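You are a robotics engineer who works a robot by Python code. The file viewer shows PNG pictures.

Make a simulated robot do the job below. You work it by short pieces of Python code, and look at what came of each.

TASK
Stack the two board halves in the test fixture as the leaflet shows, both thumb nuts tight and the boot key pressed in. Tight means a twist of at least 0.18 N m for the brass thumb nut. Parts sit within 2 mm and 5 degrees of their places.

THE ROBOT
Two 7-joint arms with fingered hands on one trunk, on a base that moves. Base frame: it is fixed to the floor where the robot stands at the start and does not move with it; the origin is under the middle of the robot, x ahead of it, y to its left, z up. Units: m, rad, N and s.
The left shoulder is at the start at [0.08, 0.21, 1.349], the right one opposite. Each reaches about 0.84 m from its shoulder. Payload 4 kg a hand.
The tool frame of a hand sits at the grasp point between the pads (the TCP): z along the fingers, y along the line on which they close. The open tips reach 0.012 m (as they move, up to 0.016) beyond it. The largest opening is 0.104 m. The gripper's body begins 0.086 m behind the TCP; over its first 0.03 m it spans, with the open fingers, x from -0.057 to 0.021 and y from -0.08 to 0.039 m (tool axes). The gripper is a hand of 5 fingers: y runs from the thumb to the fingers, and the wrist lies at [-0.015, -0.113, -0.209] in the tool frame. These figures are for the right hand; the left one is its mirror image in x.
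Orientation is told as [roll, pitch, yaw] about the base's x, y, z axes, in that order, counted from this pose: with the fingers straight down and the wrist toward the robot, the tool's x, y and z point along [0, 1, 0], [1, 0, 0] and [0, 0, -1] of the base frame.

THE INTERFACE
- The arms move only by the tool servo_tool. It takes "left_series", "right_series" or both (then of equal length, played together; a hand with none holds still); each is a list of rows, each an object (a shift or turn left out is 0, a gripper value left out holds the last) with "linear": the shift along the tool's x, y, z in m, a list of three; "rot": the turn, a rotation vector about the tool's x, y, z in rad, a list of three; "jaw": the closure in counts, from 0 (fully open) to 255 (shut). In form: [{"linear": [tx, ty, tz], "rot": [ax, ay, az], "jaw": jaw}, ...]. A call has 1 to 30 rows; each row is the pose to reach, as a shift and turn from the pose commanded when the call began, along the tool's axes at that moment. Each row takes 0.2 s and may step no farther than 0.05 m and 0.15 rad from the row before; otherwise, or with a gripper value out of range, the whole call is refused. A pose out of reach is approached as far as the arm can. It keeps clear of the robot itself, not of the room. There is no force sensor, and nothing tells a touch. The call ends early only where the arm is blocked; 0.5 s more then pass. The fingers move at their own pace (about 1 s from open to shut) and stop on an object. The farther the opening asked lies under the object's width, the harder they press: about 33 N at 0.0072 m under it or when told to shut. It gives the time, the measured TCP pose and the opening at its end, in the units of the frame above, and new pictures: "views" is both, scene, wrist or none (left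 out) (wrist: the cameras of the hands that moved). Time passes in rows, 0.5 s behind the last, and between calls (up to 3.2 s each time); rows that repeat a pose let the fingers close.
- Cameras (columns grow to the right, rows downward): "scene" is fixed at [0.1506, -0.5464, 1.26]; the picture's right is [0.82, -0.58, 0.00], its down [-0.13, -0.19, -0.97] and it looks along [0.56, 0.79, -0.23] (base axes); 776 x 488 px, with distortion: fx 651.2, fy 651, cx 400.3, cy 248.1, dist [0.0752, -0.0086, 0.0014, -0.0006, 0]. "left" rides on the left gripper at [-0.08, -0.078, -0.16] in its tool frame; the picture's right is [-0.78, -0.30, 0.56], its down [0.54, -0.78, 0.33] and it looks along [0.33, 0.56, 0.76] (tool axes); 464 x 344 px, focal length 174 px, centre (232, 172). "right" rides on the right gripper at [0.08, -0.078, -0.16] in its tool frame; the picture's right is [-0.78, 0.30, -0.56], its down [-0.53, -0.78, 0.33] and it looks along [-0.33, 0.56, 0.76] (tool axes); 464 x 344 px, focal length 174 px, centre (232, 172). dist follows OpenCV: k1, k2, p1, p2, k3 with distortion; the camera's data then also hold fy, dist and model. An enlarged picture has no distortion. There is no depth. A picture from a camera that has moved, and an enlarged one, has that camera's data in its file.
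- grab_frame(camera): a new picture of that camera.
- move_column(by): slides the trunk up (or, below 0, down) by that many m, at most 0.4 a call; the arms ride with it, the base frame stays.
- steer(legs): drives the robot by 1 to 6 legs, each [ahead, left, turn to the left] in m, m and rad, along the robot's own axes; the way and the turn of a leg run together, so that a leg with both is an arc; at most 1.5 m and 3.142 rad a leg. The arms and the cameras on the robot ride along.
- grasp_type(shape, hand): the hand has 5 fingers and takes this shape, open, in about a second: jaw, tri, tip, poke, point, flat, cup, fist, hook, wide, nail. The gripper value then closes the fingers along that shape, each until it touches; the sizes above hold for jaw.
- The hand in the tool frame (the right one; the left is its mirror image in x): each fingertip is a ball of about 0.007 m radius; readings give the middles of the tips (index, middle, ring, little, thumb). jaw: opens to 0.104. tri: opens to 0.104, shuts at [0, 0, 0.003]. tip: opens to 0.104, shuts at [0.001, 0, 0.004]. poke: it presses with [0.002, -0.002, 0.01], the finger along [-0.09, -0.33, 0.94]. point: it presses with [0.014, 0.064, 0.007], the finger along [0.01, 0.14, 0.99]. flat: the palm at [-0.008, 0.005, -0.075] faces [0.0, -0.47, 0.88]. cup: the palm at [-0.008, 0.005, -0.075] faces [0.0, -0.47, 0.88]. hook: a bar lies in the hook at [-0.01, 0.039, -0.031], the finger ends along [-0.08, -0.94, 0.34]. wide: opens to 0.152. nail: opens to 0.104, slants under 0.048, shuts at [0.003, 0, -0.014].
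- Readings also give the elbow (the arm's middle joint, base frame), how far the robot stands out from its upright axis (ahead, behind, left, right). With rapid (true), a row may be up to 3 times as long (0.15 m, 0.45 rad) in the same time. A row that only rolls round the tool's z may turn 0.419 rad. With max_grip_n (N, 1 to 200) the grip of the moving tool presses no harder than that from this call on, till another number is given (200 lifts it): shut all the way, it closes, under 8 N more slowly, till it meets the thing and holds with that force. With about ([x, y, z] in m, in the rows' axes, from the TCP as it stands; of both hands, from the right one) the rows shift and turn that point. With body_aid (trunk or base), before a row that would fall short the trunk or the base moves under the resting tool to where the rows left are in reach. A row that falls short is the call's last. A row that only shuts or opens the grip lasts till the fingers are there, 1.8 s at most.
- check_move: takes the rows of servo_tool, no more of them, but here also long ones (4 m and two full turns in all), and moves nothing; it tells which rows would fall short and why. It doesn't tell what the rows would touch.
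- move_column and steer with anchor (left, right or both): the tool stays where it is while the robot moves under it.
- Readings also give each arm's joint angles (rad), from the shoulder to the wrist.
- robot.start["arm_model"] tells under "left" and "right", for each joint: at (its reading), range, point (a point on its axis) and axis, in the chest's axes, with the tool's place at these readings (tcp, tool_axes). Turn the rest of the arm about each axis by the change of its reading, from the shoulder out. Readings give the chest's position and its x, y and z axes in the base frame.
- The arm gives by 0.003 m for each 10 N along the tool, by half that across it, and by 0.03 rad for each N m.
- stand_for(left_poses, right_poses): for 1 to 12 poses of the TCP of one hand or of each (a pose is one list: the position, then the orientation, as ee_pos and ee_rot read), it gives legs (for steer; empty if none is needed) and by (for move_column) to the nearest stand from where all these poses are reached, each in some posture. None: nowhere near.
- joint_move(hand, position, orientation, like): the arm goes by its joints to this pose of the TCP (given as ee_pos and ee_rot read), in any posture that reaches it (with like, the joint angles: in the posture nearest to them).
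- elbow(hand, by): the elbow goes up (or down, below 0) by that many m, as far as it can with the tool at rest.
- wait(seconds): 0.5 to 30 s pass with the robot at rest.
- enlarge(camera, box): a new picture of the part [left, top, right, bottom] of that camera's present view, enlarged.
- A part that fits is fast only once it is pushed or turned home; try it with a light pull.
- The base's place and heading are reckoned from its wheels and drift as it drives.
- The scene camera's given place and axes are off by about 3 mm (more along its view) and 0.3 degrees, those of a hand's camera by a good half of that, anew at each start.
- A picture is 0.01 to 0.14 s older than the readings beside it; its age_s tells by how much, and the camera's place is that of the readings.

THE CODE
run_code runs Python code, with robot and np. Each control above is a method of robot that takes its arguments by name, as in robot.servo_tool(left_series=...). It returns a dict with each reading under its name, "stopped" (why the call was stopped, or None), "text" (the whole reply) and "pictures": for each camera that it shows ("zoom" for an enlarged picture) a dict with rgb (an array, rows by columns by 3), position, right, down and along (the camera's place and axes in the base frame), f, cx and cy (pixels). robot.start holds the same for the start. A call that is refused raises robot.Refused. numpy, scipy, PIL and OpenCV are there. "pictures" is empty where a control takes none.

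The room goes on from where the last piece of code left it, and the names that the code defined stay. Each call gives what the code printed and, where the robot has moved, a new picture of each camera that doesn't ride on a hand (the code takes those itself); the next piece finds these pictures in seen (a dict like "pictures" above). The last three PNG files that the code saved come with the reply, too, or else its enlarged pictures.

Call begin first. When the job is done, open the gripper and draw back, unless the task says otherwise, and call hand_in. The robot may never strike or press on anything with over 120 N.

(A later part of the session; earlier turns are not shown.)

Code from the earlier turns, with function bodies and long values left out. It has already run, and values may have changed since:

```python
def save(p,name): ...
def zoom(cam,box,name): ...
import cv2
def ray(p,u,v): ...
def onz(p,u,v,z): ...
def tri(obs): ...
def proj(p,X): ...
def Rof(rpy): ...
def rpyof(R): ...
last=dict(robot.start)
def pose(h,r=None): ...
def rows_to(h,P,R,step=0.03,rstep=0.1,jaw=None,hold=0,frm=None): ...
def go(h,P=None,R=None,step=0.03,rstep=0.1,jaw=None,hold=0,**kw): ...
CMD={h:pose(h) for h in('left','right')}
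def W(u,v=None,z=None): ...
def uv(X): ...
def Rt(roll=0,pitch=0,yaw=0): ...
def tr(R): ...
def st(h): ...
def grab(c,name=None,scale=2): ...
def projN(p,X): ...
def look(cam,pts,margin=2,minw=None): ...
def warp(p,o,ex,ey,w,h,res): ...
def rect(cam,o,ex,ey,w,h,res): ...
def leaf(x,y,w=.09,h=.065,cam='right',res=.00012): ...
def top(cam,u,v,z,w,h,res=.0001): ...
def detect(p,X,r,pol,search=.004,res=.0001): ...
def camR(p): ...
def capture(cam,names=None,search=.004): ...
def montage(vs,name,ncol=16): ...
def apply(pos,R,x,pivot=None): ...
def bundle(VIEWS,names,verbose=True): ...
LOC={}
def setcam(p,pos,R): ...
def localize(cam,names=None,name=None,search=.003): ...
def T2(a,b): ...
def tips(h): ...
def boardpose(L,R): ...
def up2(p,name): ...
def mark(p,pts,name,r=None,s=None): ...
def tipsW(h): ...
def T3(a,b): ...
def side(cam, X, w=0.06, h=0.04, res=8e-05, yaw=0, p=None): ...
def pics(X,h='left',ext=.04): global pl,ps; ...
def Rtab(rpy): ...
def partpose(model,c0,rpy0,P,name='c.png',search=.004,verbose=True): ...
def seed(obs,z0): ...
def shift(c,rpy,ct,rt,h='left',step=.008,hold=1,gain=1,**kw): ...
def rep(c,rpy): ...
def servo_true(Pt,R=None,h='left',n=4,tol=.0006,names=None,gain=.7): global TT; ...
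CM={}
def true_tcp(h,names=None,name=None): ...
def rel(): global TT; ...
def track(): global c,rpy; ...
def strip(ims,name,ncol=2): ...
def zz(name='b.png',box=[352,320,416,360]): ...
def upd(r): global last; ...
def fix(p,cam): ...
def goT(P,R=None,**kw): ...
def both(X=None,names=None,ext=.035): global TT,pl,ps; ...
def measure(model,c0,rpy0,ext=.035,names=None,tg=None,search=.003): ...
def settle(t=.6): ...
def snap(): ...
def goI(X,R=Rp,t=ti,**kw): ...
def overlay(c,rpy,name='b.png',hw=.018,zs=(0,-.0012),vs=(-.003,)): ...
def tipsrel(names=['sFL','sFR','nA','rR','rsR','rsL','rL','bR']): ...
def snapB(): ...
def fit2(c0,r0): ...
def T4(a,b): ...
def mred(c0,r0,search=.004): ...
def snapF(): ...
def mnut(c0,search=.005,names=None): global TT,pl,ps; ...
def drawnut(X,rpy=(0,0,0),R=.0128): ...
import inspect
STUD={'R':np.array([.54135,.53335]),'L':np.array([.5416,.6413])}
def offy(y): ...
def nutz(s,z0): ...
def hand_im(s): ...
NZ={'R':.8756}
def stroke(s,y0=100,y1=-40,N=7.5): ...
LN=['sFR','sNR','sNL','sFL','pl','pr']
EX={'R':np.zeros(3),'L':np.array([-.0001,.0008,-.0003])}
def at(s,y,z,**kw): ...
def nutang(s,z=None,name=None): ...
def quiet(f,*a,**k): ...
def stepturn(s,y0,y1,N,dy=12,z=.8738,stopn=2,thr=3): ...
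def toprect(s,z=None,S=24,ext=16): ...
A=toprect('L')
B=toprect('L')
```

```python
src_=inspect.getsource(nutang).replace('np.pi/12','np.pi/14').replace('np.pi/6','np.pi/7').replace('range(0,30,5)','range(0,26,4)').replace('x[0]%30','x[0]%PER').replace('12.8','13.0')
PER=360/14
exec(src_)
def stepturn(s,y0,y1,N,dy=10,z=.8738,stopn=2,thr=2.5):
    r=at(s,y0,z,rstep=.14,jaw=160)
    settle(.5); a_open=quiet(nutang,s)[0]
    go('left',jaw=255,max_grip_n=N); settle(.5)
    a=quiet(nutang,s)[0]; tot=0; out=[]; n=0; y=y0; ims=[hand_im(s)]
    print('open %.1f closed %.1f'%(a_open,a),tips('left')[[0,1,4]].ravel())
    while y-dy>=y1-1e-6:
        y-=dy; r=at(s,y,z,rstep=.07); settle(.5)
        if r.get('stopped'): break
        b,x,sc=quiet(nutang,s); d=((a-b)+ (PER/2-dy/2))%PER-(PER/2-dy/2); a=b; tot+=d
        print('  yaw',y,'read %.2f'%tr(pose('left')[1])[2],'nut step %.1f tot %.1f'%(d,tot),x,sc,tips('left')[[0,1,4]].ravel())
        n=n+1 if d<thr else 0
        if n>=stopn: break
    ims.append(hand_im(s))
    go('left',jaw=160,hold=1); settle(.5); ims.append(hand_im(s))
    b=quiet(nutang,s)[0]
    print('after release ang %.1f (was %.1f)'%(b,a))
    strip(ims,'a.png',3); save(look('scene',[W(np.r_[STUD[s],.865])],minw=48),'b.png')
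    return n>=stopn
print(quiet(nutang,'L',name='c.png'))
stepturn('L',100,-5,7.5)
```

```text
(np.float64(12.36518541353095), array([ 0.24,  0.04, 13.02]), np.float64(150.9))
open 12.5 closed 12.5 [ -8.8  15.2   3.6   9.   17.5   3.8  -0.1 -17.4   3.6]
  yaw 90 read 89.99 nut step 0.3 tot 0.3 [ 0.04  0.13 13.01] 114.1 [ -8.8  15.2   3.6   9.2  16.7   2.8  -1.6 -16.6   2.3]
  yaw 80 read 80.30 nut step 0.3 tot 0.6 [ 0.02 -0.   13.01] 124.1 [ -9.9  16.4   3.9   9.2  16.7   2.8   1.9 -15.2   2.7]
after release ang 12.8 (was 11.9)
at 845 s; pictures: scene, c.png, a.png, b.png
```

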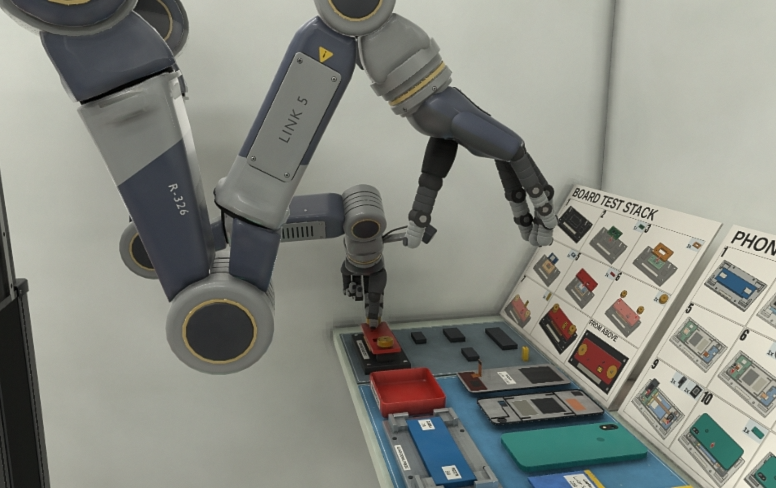

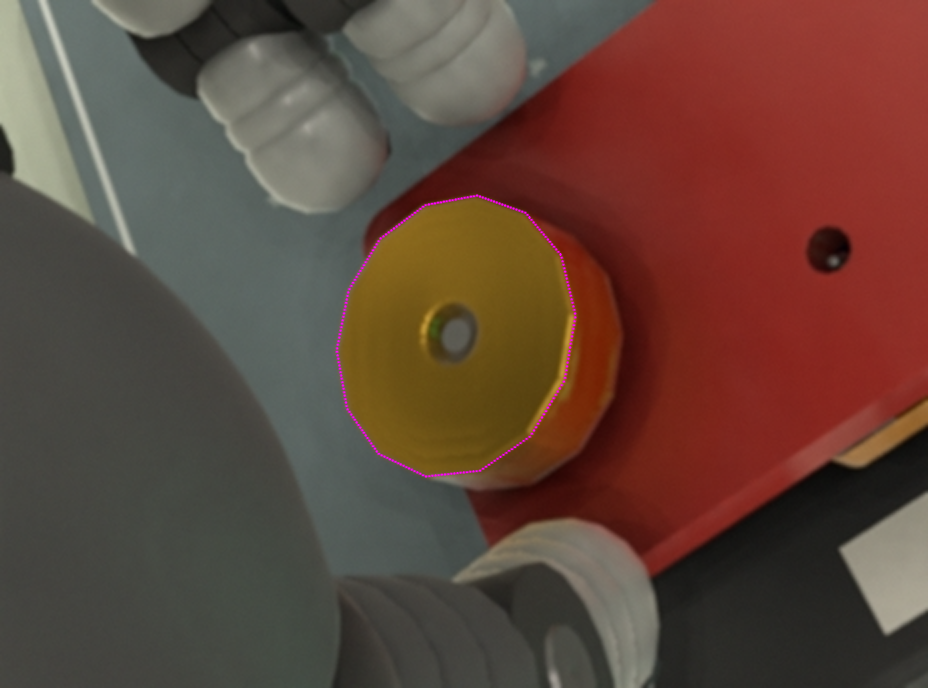

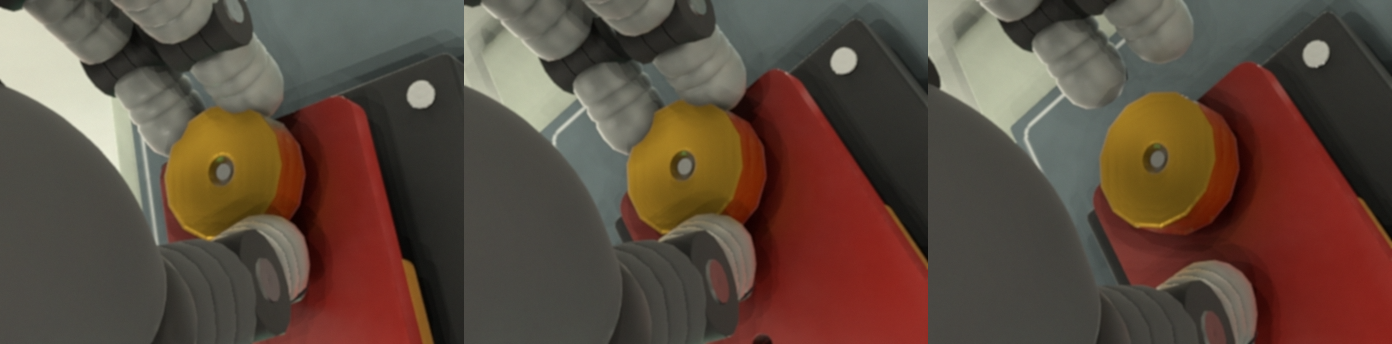

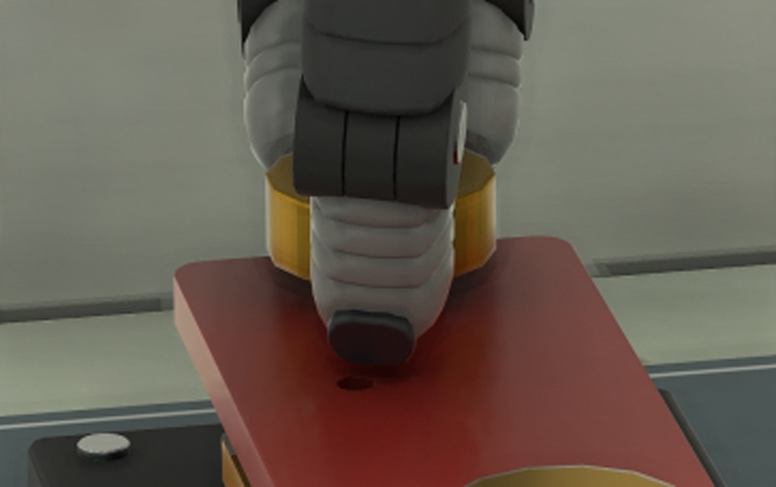

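```python
def hop(s0,s1,y):
    y0=tr(CMD['left'][1])[2]
    at(s0,y0,.90,step=.01); at(s1,y,.90,step=.02,rstep=.1); at(s1,y,.8745,step=.006); settle(.5)
hop('L','R',100)
NZ['R']=.8729
for i in range(3):
    if stepturn('R',100,-40,7.5): break
```

```text
open 19.7 closed 21.2 [ -9.4  16.    4.5   8.6  16.5   4.1   0.1 -17.3   2.9]
  yaw 90 read 90.10 nut step 7.6 tot 7.6 [-0.14  0.3  12.98] 135.8 [ -9.4  16.    4.5   9.6  15.9   4.1  -1.4 -16.2   2.7]
  yaw 80 read 80.19 nut step 10.4 tot 18.0 [-0.14  0.25 12.99] 137.7 [ -9.4  16.    4.5   9.6  15.9   4.1   0.2 -16.6   3.2]
  yaw 70 read 70.22 nut step 10.3 tot 28.3 [-0.    0.24 12.97] 122.1 [ -9.4  16.    4.5   9.6  15.9   4.1   0.2 -16.6   3.2]
  yaw 60 read 60.25 nut step 8.9 tot 37.2 [-0.04  0.27 12.99] 137.3 [ -9.4  16.    4.5   9.6  15.9   4.1   0.2 -16.6   3.2]
  yaw 50 read 50.17 nut step 8.2 tot 45.4 [-0.04  0.42 12.85] 124.9 [ -9.4  16.    4.5   9.6  15.9   4.1   0.2 -16.6   3.2]
  yaw 40 read 39.91 nut step 11.4 tot 56.8 [ 0.02  0.4  12.76] 114.5 [ -8.7  14.5   4.3   9.6  15.9   4.1   0.2 -16.6   3.2]
  yaw 30 read 30.34 nut step 9.4 tot 66.2 [ 0.16  0.53 12.79] 128.0 [ -8.7  14.5   4.3   9.6  15.9   4.1   0.2 -16.6   3.2]
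  yaw 20 read 20.14 nut step 9.0 tot 75.2 [ 0.17  0.48 12.76] 133.6 [ -8.7  14.5   4.3   8.5  15.    2.1   0.2 -16.6   3.2]
  yaw 10 read 10.17 nut step 10.0 tot 85.2 [ 0.33  0.38 12.8 ] 137.5 [ -8.7  14.5   4.3   8.5  15.    2.1   0.2 -16.6   3.2]
  yaw 0 read 0.09 nut step 10.8 tot 96.0 [ 0.31  0.32 12.78] 133.8 [ -8.7  14.5   4.3   8.8  15.7   2.9   0.2 -16.6   3.2]
  yaw -10 read -9.82 nut step 9.4 tot 105.5 [ 0.33  0.42 12.76] 127.5 [ -9.6  16.2   4.5   8.8  15.7   2.9   0.2 -16.6   3.2]
  yaw -20 read -19.68 nut step 10.2 tot 115.6 [ 0.28  0.04 13.07] 131.1 [ -9.6  16.2   4.5   8.8  15.7   2.9   1.2 -17.2   2.6]
  yaw -30 read -29.76 nut step 8.5 tot 124.1 [ 0.55 -0.03 12.75] 142.4 [ -9.6  16.2   4.5   8.9  15.9   4.7  -0.5 -16.8   2.7]
  yaw -40 read -39.85 nut step 9.0 tot 133.1 [ 0.64 -0.25 12.79] 140.1 [ -9.6  16.2   4.5   8.9  15.9   4.7  -0.5 -16.8   2.7]
after release ang 14.7 (was 16.7)
open 15.5 closed 15.5 [ -9.5  14.9   3.9   9.6  15.6   3.8  -0.3 -18.    3.1]
  yaw 90 read 90.27 nut step 0.2 tot 0.2 [ 0.04  0.2  12.93] 134.5 [ -9.5  14.9   3.9   9.6  15.6   3.8  -0.5 -17.5   3.4]
  yaw 80 read 80.19 nut step 6.1 tot 6.3 [-0.01  0.12 13.  ] 126.0 [ -9.5  14.9   3.9   8.9  15.8   5.   -0.6 -16.8   3.2]
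  yaw 70 read 70.16 nut step 5.2 tot 11.5 [-0.02  0.01 12.98] 124.1 [ -9.5  14.9   3.9   8.9  15.8   5.   -0.2 -17.1   2.9]
  yaw 60 read 60.08 nut step 7.4 tot 18.9 [ 0.09  0.1  12.99] 134.9 [ -9.5  14.9   3.9   8.9  15.8   5.   -0.3 -18.7   2.6]
  yaw 50 read 50.51 nut step 7.4 tot 26.3 [-0.01 -0.03 12.98] 125.4 [ -9.5  14.9   3.9   8.9  15.8   5.   -0.3 -18.7   2.6]
  yaw 40 read 40.02 nut step 5.8 tot 32.1 [-0.04  0.31 12.76] 122.7 [ -9.5  14.9   3.9   9.1  14.6   4.7  -0.6 -18.4   2.9]
  yaw 30 read 30.23 nut step 1.8 tot 33.9 [-0.01 -0.11 13.02] 112.0 [ -8.1  14.9   3.8   9.3  14.4   3.7   2.3 -17.9   2.4]
  yaw 20 read 20.14 nut step -0.6 tot 33.3 [ 0.24  0.3  12.79] 121.7 [ -8.   16.1   3.6   8.3  13.7   4.5  -0.1 -18.7   3.1]
after release ang 7.9 (was 7.9)
at 897 s; pictures: scene, a.png, b.png
```

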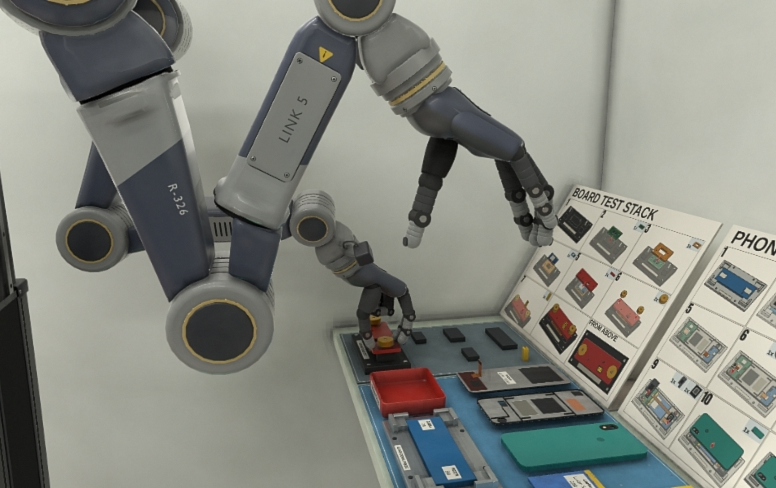

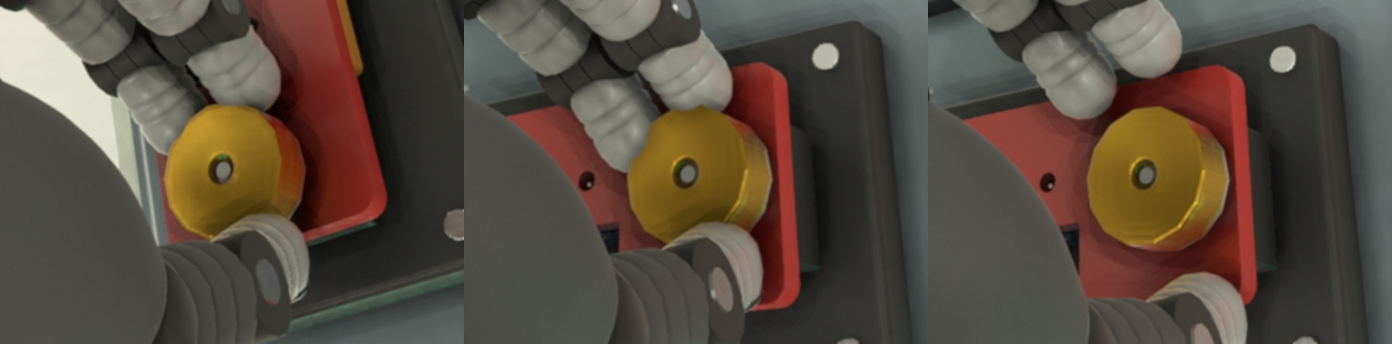

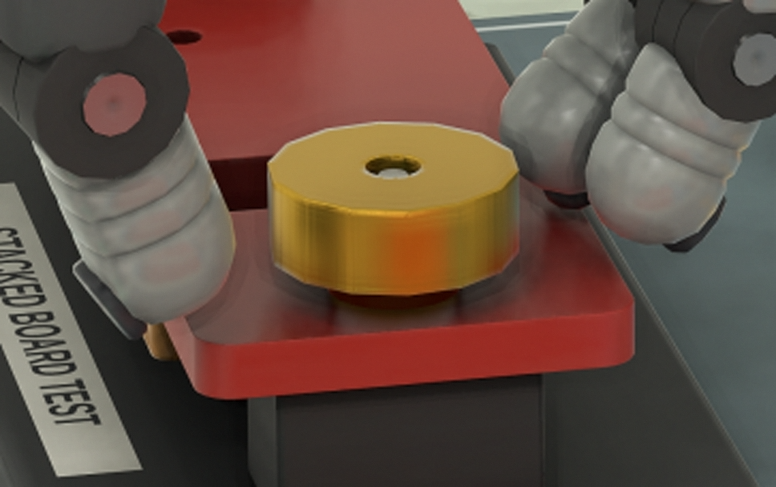

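```python
NZ['R']=.8726
stepturn('R',100,-40,15,z=.8734,stopn=2,thr=1.5)
```

```text
open 7.9 closed 7.5 [ -9.   14.    4.2   8.7  15.    3.8  -0.1 -17.3   2.1]
  yaw 90 read 90.22 nut step 1.4 tot 1.4 [-0.04  0.31 12.95] 108.8 [ -7.9  14.8   3.6  10.2  14.7   4.2  -1.7 -17.2   1.7]
  yaw 80 read 80.30 nut step 5.8 tot 7.2 [-0.14  0.27 13.03] 119.7 [ -8.9  14.7   4.4  10.2  14.7   4.2  -1.  -16.9   2. ]
  yaw 70 read 70.33 nut step 10.5 tot 17.7 [-0.03  0.25 13.02] 115.1 [ -8.9  14.7   4.4  10.2  14.7   4.2  -1.  -16.9   2. ]
  yaw 60 read 60.36 nut step 10.8 tot 28.5 [-0.01  0.36 12.95] 111.4 [ -8.9  14.7   4.4  10.2  14.7   4.2   0.4 -17.2   1.8]
  yaw 50 read 50.22 nut step 8.4 tot 36.8 [-0.02  0.52 12.83] 118.7 [ -8.9  14.7   4.4  10.2  14.7   4.2   0.4 -17.2   1.8]
  yaw 40 read 40.43 nut step 8.1 tot 45.0 [ 0.06  0.53 12.8 ] 126.4 [ -8.9  14.7   4.4  10.2  14.7   4.2  -0.2 -17.2   1.6]
  yaw 30 read 30.23 nut step 3.8 tot 48.7 [ 0.23  0.58 12.87] 102.6 [ -8.9  14.7   4.4   8.7  13.9   3.6   8.6 -15.9   1.2]
  yaw 20 read 20.20 nut step 0.7 tot 49.4 [ 0.27  0.59 12.83] 118.8 [ -8.   17.    3.9   9.4  13.    2.7   2.6 -15.9   1.8]
  yaw 10 read 10.29 nut step 0.0 tot 49.5 [ 0.17  0.52 12.8 ] 121.5 [ -8.4  17.9   4.7   9.   12.7   2.5  -1.  -16.9   2.4]
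after release ang 8.1 (was 9.4)
at 918 s; pictures: scene, a.png, b.png
```

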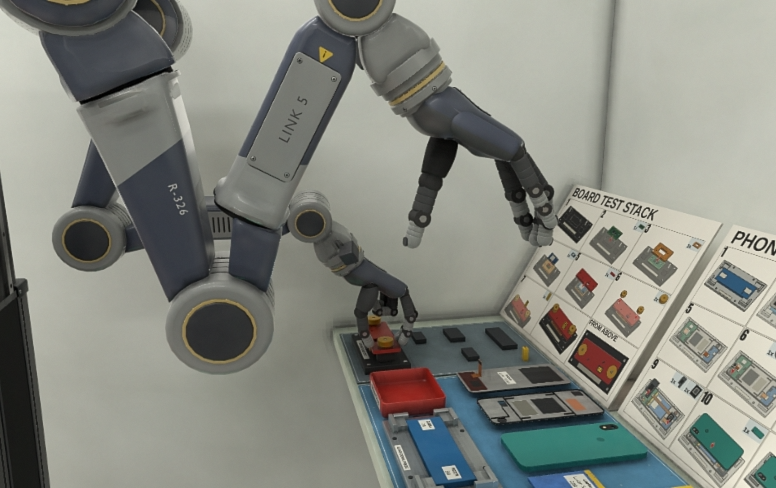

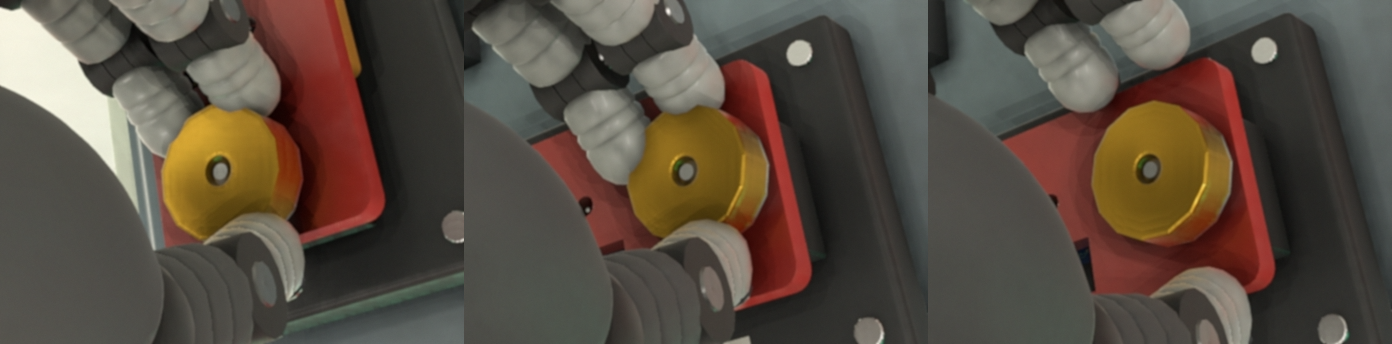

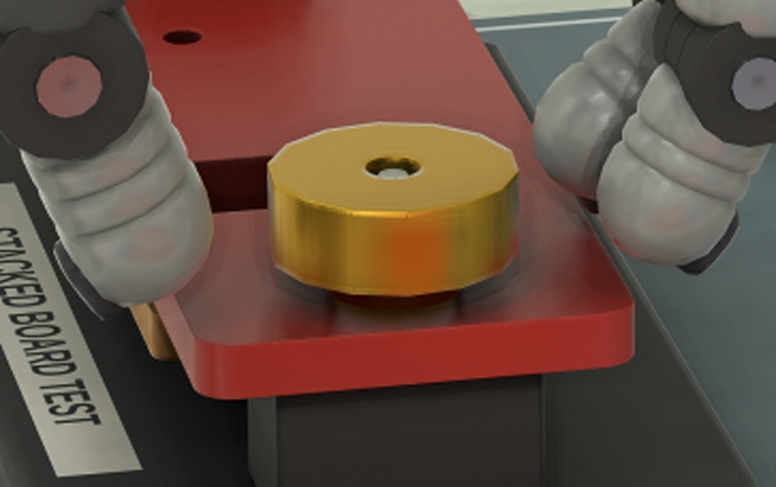

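```python
LOG=[]
def camyaw():
    p,R=LOC['left'][2:]; return tr(R@CM['left'][1].T)[2]
def stepturn(s,y0,y1,N,dy=10,z=.8734,stopn=2,thr=1.5,close=True):
    r=at(s,y0,z,rstep=.14,jaw=160)
    settle(.5); a_open=quiet(nutang,s)[0]
    if close: go('left',jaw=255,max_grip_n=N); settle(.5)
    a=quiet(nutang,s)[0]; tot=0; out=[]; n=0; y=y0; ims=[hand_im(s)]
    print('open %.1f closed %.1f'%(a_open,a),tips('left')[[0,1,4]].ravel())
    while y-dy>=y1-1e-6:
        y-=dy; r=at(s,y,z,rstep=.07); settle(.5)
        if r.get('stopped'): break
        b,x,sc=quiet(nutang,s); d=((a-b)+ (PER/2-dy/2))%PER-(PER/2-dy/2); a=b; tot+=d
        ry=tr(pose('left')[1])[2]-y; cy=camyaw()-y; LOG.append((s,N if close else 0,y,ry,cy,d))
        print('  yaw',y,'read %.2f cam %.2f'%(ry,cy),'nut step %.1f tot %.1f'%(d,tot),tips('left')[[0,1,4]].ravel())
        n=n+1 if d<thr else 0
        if n>=stopn and close: break
    ims.append(hand_im(s))
    if close:
        go('left',jaw=160,hold=1); settle(.5); ims.append(hand_im(s))
        b=quiet(nutang,s)[0]
        print('after release ang %.1f (was %.1f) read %.2f cam %.2f'%(b,a,tr(pose('left')[1])[2]-y,camyaw()-y))
    strip(ims,'a.png',3); save(look('scene',[W(np.r_[STUD[s],.865])],minw=48),'b.png')
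    return n>=stopn
hop('R','L',100)
stepturn('L',100,0,15)
```

```text
open 12.2 closed 12.1 [ -8.8  15.4   4.2   8.9  15.5   3.1  -0.2 -17.1   2.4]
  yaw 90 read 0.27 cam 0.22 nut step 0.9 tot 0.9 [ -8.1  14.8   4.1   9.5  14.9   2.5  -2.1 -16.    2.2]
  yaw 80 read 0.30 cam 0.35 nut step 4.8 tot 5.8 [ -8.6  14.4   3.4   8.6  15.1   3.7   0.5 -17.6   1.7]
  yaw 70 read 0.45 cam 0.44 nut step 1.2 tot 6.9 [ -9.1  15.8   4.1   9.4  14.3   3.3   4.1 -16.4   2.1]
  yaw 60 read 0.71 cam 0.61 nut step 2.2 tot 9.1 [ -7.4  16.1   3.4   8.5  12.6   3.6   1.  -17.3   1.8]
  yaw 50 read 0.40 cam 0.52 nut step -1.4 tot 7.7 [ -9.6  16.2   4.4  10.2  13.3   3.2  -1.3 -17.1   1.6]
  yaw 40 read 0.65 cam 0.65 nut step 9.2 tot 17.0 [ -9.6  16.2   4.4  10.2  13.3   3.2  -0.9 -17.1   3.4]
  yaw 30 read 0.23 cam 0.28 nut step 11.0 tot 28.0 [ -9.6  16.2   4.4   9.6  13.8   2.4   0.  -17.8   1.8]
  yaw 20 read 0.37 cam 0.27 nut step 9.6 tot 37.5 [ -9.6  16.2   4.4   9.6  13.8   2.4   0.  -17.8   1.8]
  yaw 10 read 0.35 cam 0.35 nut step 9.0 tot 46.5 [ -9.6  16.2   4.4   9.6  13.8   2.4   0.  -17.8   1.8]
  yaw 0 read 0.26 cam 0.36 nut step 4.9 tot 51.4 [ -9.9  14.8   4.    8.6  13.9   2.7   5.9 -14.1   1.8]
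after release ang 12.6 (was 12.1) read 0.03 cam -0.12
at 945 s; pictures: scene, a.png, b.png
```

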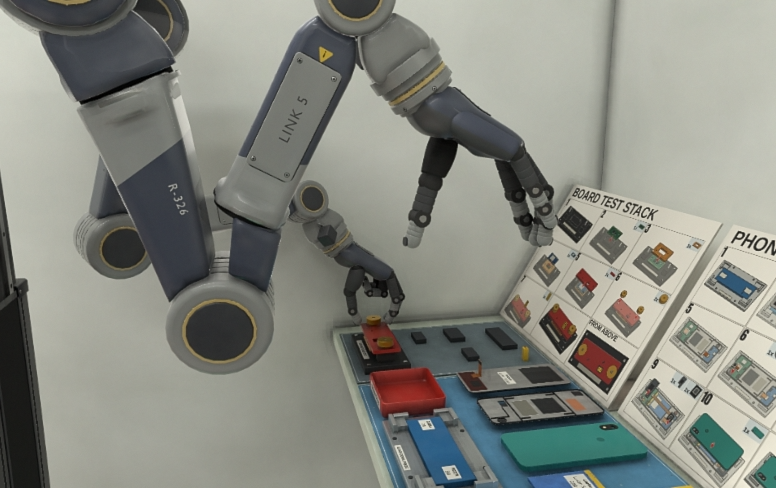

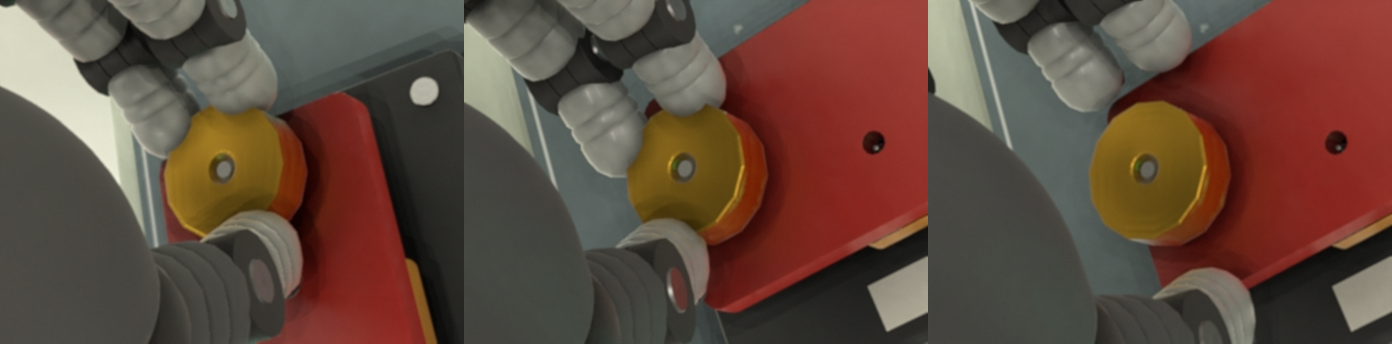

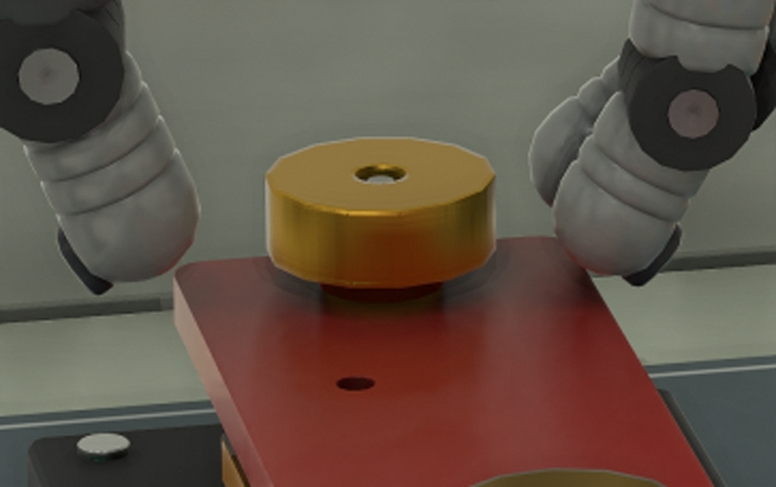

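```python
stepturn('L',100,0,0,close=False)
stepturn('L',100,0,24)
```

```text
open 12.5 closed 12.4 [ -8.4  26.4   3.9   9.5  27.1   4.5   1.3 -27.3   2.5]
  yaw 90 read 0.39 cam 0.30 nut step -0.2 tot -0.2 [ -8.4  26.4   3.9   9.5  27.1   4.5   1.3 -27.3   2.5]
  yaw 80 read 0.13 cam 0.17 nut step -0.7 tot -0.9 [ -8.4  26.4   3.9   9.5  27.1   4.5   1.3 -27.3   2.5]
  yaw 70 read 0.28 cam 0.21 nut step 0.7 tot -0.3 [ -8.4  26.4   3.9   9.5  27.1   4.5   1.3 -27.3   2.5]
  yaw 60 read 0.25 cam 0.16 nut step 0.4 tot 0.1 [ -8.4  26.4   3.9   9.5  27.1   4.5   1.3 -27.3   2.5]
  yaw 50 read 0.40 cam 0.26 nut step -0.7 tot -0.5 [ -8.4  26.4   3.9   9.5  27.1   4.5   1.3 -27.3   2.5]
  yaw 40 read 0.20 cam 0.23 nut step 0.4 tot -0.2 [ -8.4  26.4   3.9   9.5  27.1   4.5   1.3 -27.3   2.5]
  yaw 30 read 0.06 cam 0.13 nut step -0.1 tot -0.3 [ -8.4  26.4   3.9   9.5  27.1   4.5   1.3 -27.3   2.5]
  yaw 20 read 0.26 cam 0.19 nut step 0.6 tot 0.3 [ -8.4  26.4   3.9   9.5  27.1   4.5   1.3 -27.3   2.5]
  yaw 10 read -0.28 cam -0.25 nut step -0.1 tot 0.2 [ -8.4  26.4   3.9   9.5  27.1   4.5   1.3 -27.3   2.5]
  yaw 0 read 0.03 cam 0.02 nut step -0.2 tot 0.0 [ -8.4  26.4   3.9   9.5  27.1   4.5   1.3 -27.3   2.5]
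open 12.2 closed 12.0 [ -9.   16.6   4.2   9.6  16.2   2.6  -0.9 -14.7   1.8]
  yaw 90 read 0.27 cam 0.22 nut step -0.5 tot -0.5 [ -9.3  16.6   4.6   8.2  16.3   3.6  -3.2 -13.9   3.5]
  yaw 80 read 0.25 cam 0.29 nut step 1.1 tot 0.6 [ -8.5  17.4   3.9   8.2  16.3   3.6  -3.2 -13.9   3.5]
after release ang 12.5 (was 11.4) read 0.07 cam 0.01
at 975 s; pictures: scene, a.png, b.png
```

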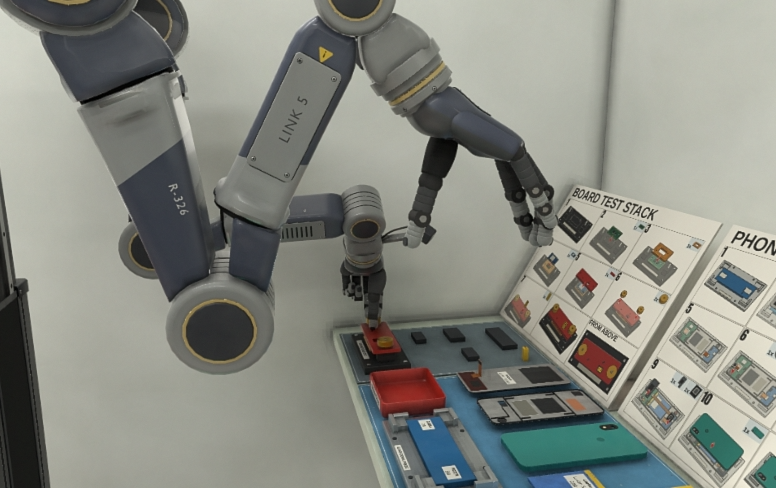

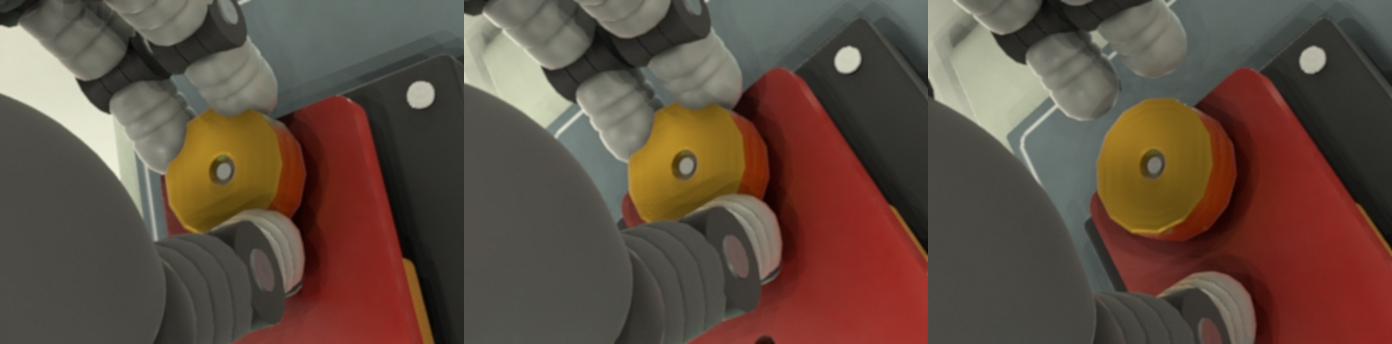

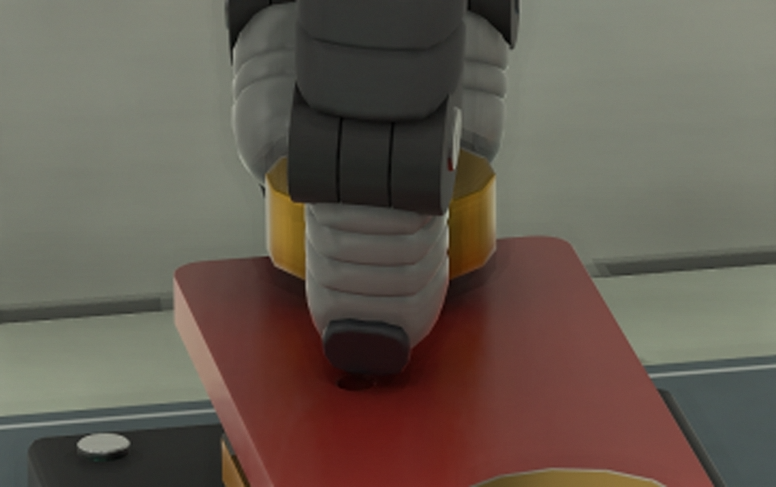

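```python
stepturn('L',100,0,24,stopn=5)
```

```text
open 12.1 closed 11.8 [ -7.9  16.8   3.7   8.4  14.2   4.    0.5 -15.8   3.4]
  yaw 90 read 0.22 cam 0.09 nut step -0.4 tot -0.4 [ -7.9  16.8   3.7   9.9  13.8   3.8  -3.1 -15.1   3.1]
  yaw 80 read 0.36 cam 0.36 nut step 0.5 tot 0.1 [ -7.7  15.4   3.4  10.3  14.8   4.3  -2.5 -15.5   3.1]
  yaw 70 read 0.79 cam 0.74 nut step 8.1 tot 8.2 [ -7.7  15.4   3.4  10.3  14.8   4.3  -2.5 -15.5   3.1]
  yaw 60 read 0.48 cam 0.41 nut step 6.1 tot 14.3 [-10.1  13.    3.3   8.8  17.8   5.1  -1.1 -15.7   3. ]
  yaw 50 read -0.24 cam -0.25 nut step 5.8 tot 20.1 [ -6.9   8.7   2.4   5.5  20.1   5.    1.2 -12.9   1.8]
  yaw 40 read -0.78 cam -0.78 nut step 6.7 tot 26.8 [ -7.6   7.3   1.   14.4  18.2   4.3  -0.8 -10.1   1.7]
  yaw 30 read -0.75 cam -0.67 nut step 1.1 tot 27.9 [-7.   4.2  0.3  7.9 16.8  3.7 -3.5 -2.  -1.3]
  yaw 20 read -0.66 cam -0.63 nut step 14.1 tot 42.0 [-6.9  7.9  2.9 16.1 13.2  5.2 -8.1  2.3 -2.3]
  yaw 10 read -0.57 cam -0.51 nut step 0.8 tot 42.8 [ -7.9   8.    3.8  16.1  12.3   5.  -10.8   4.   -2.6]
  yaw 0 read -0.25 cam -0.28 nut step 0.8 tot 43.6 [ -7.9   9.2   3.6  15.    9.9   4.  -10.3   5.4  -3.6]
after release ang 18.5 (was 19.6) read 0.15 cam 0.09
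at 997 s; pictures: scene, a.png, b.png
```

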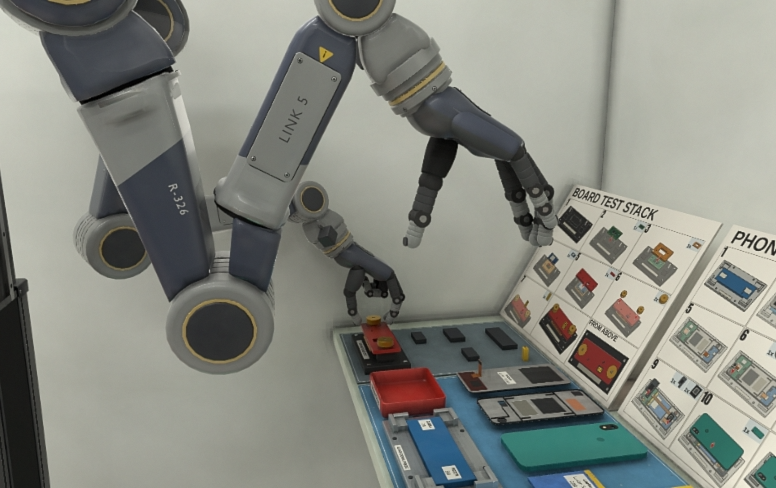

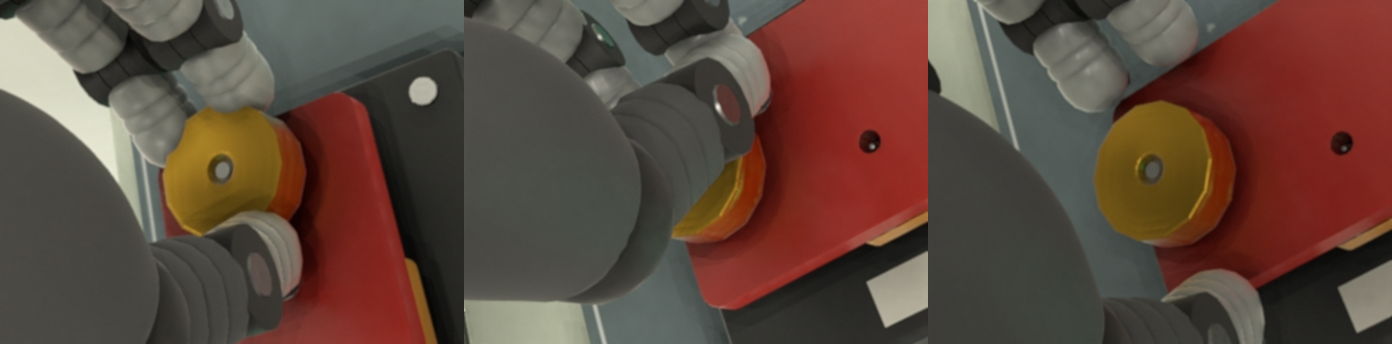

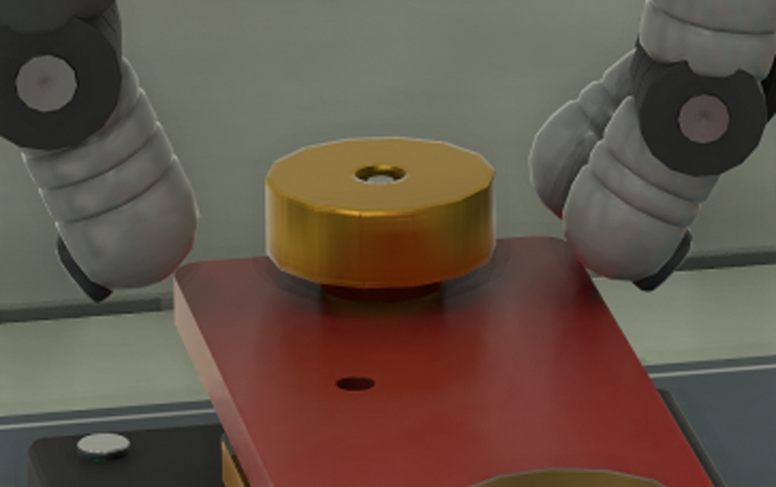

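```python
def short(s,y0,N,dy=8,nmax=6,z=.8728,verbose=True):
    at(s,y0,.8745,rstep=.14,jaw=160); at(s,y0,z,step=.002); settle(.5)
    a0=np.mean([quiet(nutang,s)[0]])
    go('left',jaw=255,max_grip_n=N); settle(.5)
    t0=tips('left')[[0,1,4]]; a=a0; y=y0; tot=0
    if verbose: print('closed',t0.ravel())
    for k in range(nmax):
        y-=dy; r=at(s,y,z,rstep=.07); settle(.5)
        b,x,sc=quiet(nutang,s); d=((a-b)+ (PER/2-dy/2))%PER-(PER/2-dy/2); a=b; tot+=d
        t=tips('left')[[0,1,4]]
        p,R=LOC['left'][2:]; Rt_=R@CM['left'][1].T; P=uv(p-Rt_@CM['left'][0])-np.r_[STUD[s],z]
        if verbose: print('  yaw',y,'cam %.2f'%(camyaw()-y),(P*1000).round(1),'nut step %.1f tot %.1f'%(d,tot),t.ravel())
        if r.get('stopped') or t[2,1]>-13.3 or min(t[0,1],t[1,1])<11.5 or abs(t[2,0])>5: break
    im=hand_im(s)
    go('left',jaw=160,hold=1); settle(.5)
    b=quiet(nutang,s)[0]
    p,R=LOC['left'][2:]; Rt_=R@CM['left'][1].T; P=uv(p-Rt_@CM['left'][0])-np.r_[STUD[s],z]
    d=(a0-b-tot+PER/2)%PER-PER/2+tot
    print('N',N,'from',y0,'to',y,'nut advanced %.1f'%d,'ang %.1f'%b,'released cam %.2f'%(camyaw()-y),(P*1000).round(1))
    return im
ims=[short('L',60,21),short('L',52,21)]
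strip(ims,'a.png',2)
```

```text
closed [-10.3  15.5   4.1   8.8  14.7   4.4  -0.4 -15.9   2.3]
  yaw 52 cam 0.45 [-2.5  1.7 -0.1] nut step 0.9 tot 0.9 [ -8.9  16.2   3.5   7.9  13.9   4.4  -2.  -16.3   2.4]
  yaw 44 cam 0.12 [-1.7  1.3 -0.1] nut step 0.1 tot 1.0 [ -9.6  16.4   4.4  10.9  13.9   3.9  -4.2 -15.8   2.5]
  yaw 36 cam 0.36 [-2.2  1.6 -0.3] nut step 2.3 tot 3.3 [ -9.6  16.4   4.4  10.2  13.3   3.7  -1.5 -15.1   1.8]
  yaw 28 cam 0.69 [-2.3  2.7  0. ] nut step -0.9 tot 2.3 [ -9.6  16.4   4.4  10.5  12.7   2.8  -3.1 -15.7   1.8]
  yaw 20 cam 0.41 [1.9 6.1 2.1] nut step 0.5 tot 2.8 [-9.8 11.3  3.7 10.6  9.7  3.1 11.   2.7 -4.9]
N 21 from 60 to 20 nut advanced 2.1 ang 17.5 released cam 0.00 [-0.6 -0.1  0.5]
closed [ -7.2  17.5   3.1   9.1  15.6   2.5  -0.1 -15.1   1.7]
  yaw 44 cam 0.32 [-1.6  0.6  0. ] nut step -0.6 tot -0.6 [ -7.2  17.5   3.1  10.8  14.6   3.   -1.1 -15.9   1.7]
  yaw 36 cam 0.15 [-1.7  1.   0.2] nut step 0.6 tot 0.0 [ -7.8  16.6   2.8   9.3  13.9   3.1  -3.  -15.    3.4]
  yaw 28 cam 0.61 [-2.1  2.1  0.3] nut step 0.7 tot 0.7 [ -7.9  17.3   3.9   9.3  13.9   3.1  -1.6 -14.9   2.7]
  yaw 20 cam 0.30 [1.7 6.4 1.6] nut step 1.0 tot 1.7 [-8.3 13.6  4.   9.2  9.3  2.8 10.4  3.1 -4.7]
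N 21 from 52 to 20 nut advanced 0.2 ang 17.6 released cam -0.02 [-1.  -0.   0.9]
at 1024 s; pictures: scene, a.png
```

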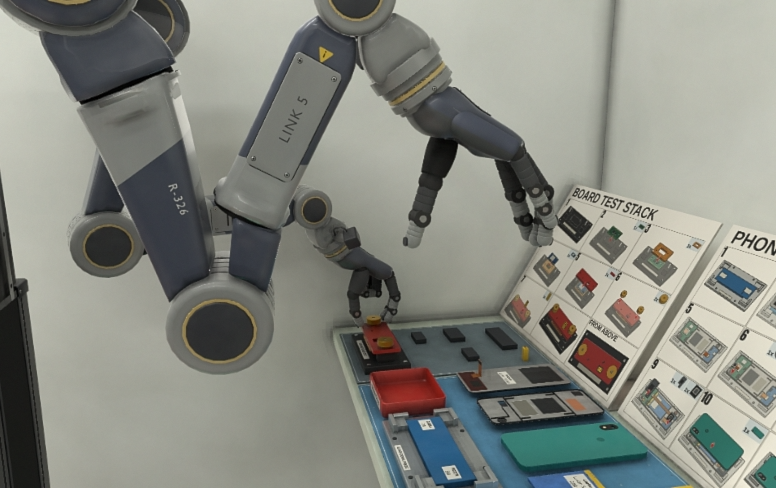

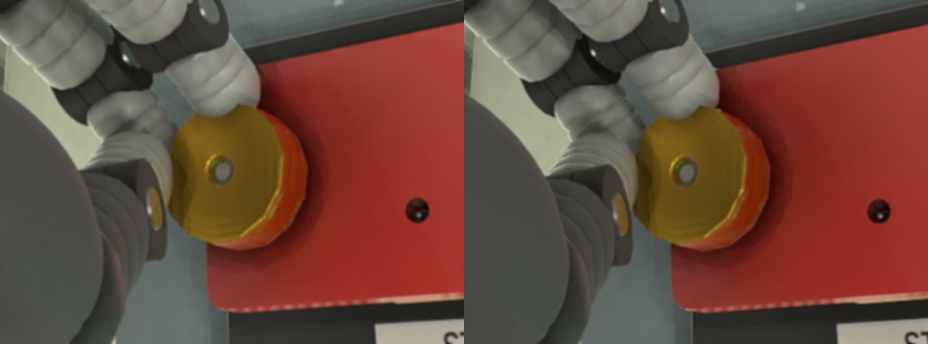

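```python
def pulltest(s,y,N,z=.8730,n=8,dz=.001):
    at(s,y,.8745,rstep=.14,jaw=160); at(s,y,z,step=.002); settle(.5)
    T=quiet(true_tcp,'left',LN); P0=uv(T[0])-np.r_[STUD[s],z]; print('open',(P0*1000).round(2))
    go('left',jaw=255,max_grip_n=N); settle(.5)
    ims=[]
    for k in range(n+1):
        if k: at(s,y,z+k*dz,step=.002); settle(.5)
        T=quiet(true_tcp,'left',LN); P=uv(T[0])-np.r_[STUD[s],z+k*dz]; t=tips('left')[[0,1,4]]
        print(k,(P*1000).round(2),tr(T[1]).round(2),t.ravel())
        ims.append(zz(None,[350,302,398,332])['rgb'][::2,::2])
        if t[2,1]>-14 or min(t[0,1],t[1,1])<12: break
    go('left',jaw=160,hold=1); settle(.5)
    T=quiet(true_tcp,'left',LN); P=uv(T[0])-np.r_[STUD[s],z+k*dz]; print('released',(P*1000).round(2))
    strip(ims,'a.png',3)
pulltest('L',10,7.5)
```

```text
open [-0.23 -0.09  0.55]
0 [-0.28  0.1   0.19] [-0.09 -0.1  10.05] [ -8.5  16.    3.9   7.9  17.1   3.8   0.3 -17.4   3.1]
1 [-0.25  0.48 -0.29] [-0.06  0.03 10.02] [ -8.5  16.    3.9   7.9  17.1   3.8  -1.1 -16.9   2.6]
2 [-0.34  0.27 -0.78] [-0.04  0.01 10.04] [ -8.5  16.    3.9   7.9  17.1   3.8  -1.1 -16.9   2.6]
3 [-0.41  0.53 -0.86] [-0.1  -0.09 10.09] [ -8.5  16.    3.9   7.9  17.1   3.8  -1.1 -16.9   2.6]
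4 [-0.37  0.77 -1.02] [-0.12 -0.03 10.04] [ -8.5  16.    3.9   8.   16.2   3.6   0.  -16.6   2.9]
5 [0.81 1.75 4.26] [-0.02 -0.4  10.16] [ -7.7  11.2   2.7   7.8  13.5   3.4   1.1 -10.8   1. ]
released [-0.7   0.52  0.86]
at 1036 s; pictures: scene, a.png
```

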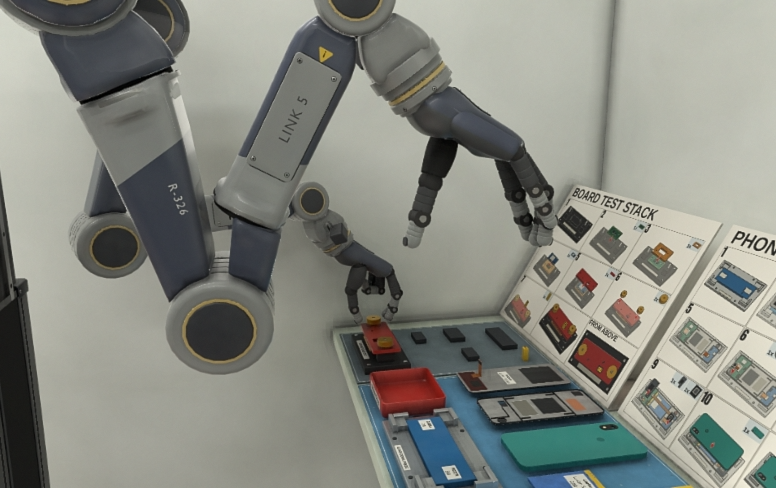

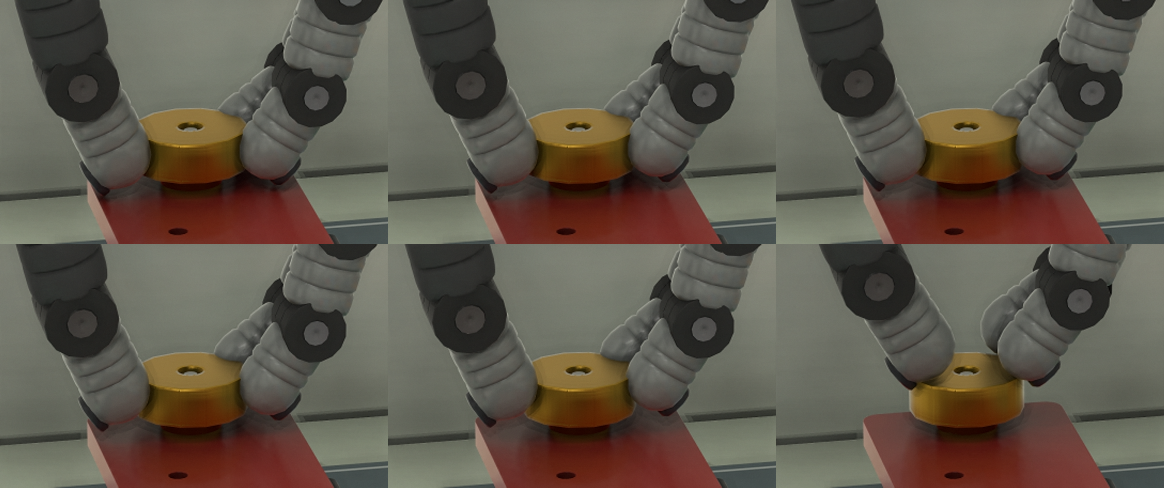

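```python
def tcp_now():
    p,R=LOC['left'][2:]; Rt_=R@CM['left'][1].T
    return uv(p-Rt_@CM['left'][0])
def firm(s,y0,jaw=226,N=33,dy=5,nmax=10,z=.8730,gain=.6,ff=.00003):
    at(s,y0,.8745,rstep=.14,jaw=160); at(s,y0,z,step=.002); settle(.5)
    a0=quiet(nutang,s)[0]; S=np.r_[STUD[s],z]
    cor=-(tcp_now()-S); cor[2]=0
    def mv(y): return go('left',W(S-offy(y)-EX[s]+cor),Rt(0,0,y),rstep=.05,step=.002)
    mv(y0)
    go('left',jaw=200,max_grip_n=N); go('left',jaw=jaw); settle(.5)
    a=quiet(nutang,s)[0]; y=y0; tot=0; cor0=cor.copy()
    def tool(v,y): c,s_=np.cos(np.radians(y)),np.sin(np.radians(y)); return np.array([-s_*v[0]+c*v[1],c*v[0]+s_*v[1],v[2]])
    print('closed',(tool(tcp_now()-S,y)*1000).round(1),last['left_finger_gap'],tips('left')[[0,1,4]].ravel())
    for k in range(nmax):
        dx=tool(tcp_now()-S,y)[0]; y-=dy
        ex=np.array([-np.sin(np.radians(y)),np.cos(np.radians(y)),0])
        cor+=ex*np.clip(-gain*dx-(ff*dy if k<5 else 0),-.0012,.0012)
        if np.linalg.norm(cor-cor0)>.0045: cor=cor0+(cor-cor0)*.0045/np.linalg.norm(cor-cor0)
        r=mv(y); settle(.5)
        b,x,sc=quiet(nutang,s); d=((a-b)+ (PER/2-dy/2))%PER-(PER/2-dy/2); a=b; tot+=d
        t=tips('left')[[0,1,4]]
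        print('  yaw',y,'cam %.2f'%(camyaw()-y),'pos',(tool(tcp_now()-S,y)*1000).round(1),'cor',(tool(cor-cor0,y)*1000).round(1)[:2],'nut %.1f tot %.1f'%(d,tot),t.ravel())
        if r.get('stopped') or t[2,1]>-12.5 or min(t[0,1],t[1,1])<11 or abs(t[2,0])>6: break
    im=hand_im(s)
    go('left',jaw=160,hold=1); cor=cor0; mv(y); settle(.5)
    b=quiet(nutang,s)[0]
    d=(a0-b-tot+PER/2)%PER-PER/2+tot
    print('from',y0,'to',y,'nut advanced %.1f'%d,'ang %.1f'%b,'released cam %.2f'%(camyaw()-y))
    return im
im=firm('L',70,jaw=226)
strip([im,hand_im('L')],'a.png',2)
```

```text
closed [ 3.5 -0.8  0.5] 0.0165 [-10.   16.3   3.6  10.1  11.8   3.3  -2.9 -14.8   1.7]
  yaw 65 cam 0.90 pos [ 3.8 -0.4  0.7] cor [-1.2  0. ] nut 2.4 tot 2.4 [-10.   16.3   4.5  10.1  11.8   3.3  -2.8 -16.2   2.4]
  yaw 60 cam 1.33 pos [ 3.1 -0.3  0.8] cor [-2.4  0.1] nut 6.0 tot 8.4 [ -9.9  16.5   3.8  10.2  12.9   3.1  -2.  -15.8   2. ]
  yaw 55 cam 1.33 pos [ 2.9 -0.1  0.4] cor [-3.6  0.3] nut 6.6 tot 15.0 [-10.2  15.4   3.2  10.2  12.9   3.1  -0.8 -15.6   2.3]
  yaw 50 cam 0.71 pos [-2.3 -0.1  1. ] cor [-4.5  0.6] nut 6.7 tot 21.7 [ -7.   12.4   3.7   8.   16.9   4.4   4.2 -16.5   2. ]
  yaw 45 cam 0.10 pos [-5.4 -0.5  0.5] cor [-3.2  1. ] nut -0.7 tot 21.0 [ -8.7   8.9   1.9   9.2  17.    3.7   4.1 -15.4   1.9]
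from 70 to 45 nut advanced 19.6 ang 23.5 released cam 0.18
at 1051 s; pictures: scene, a.png
```

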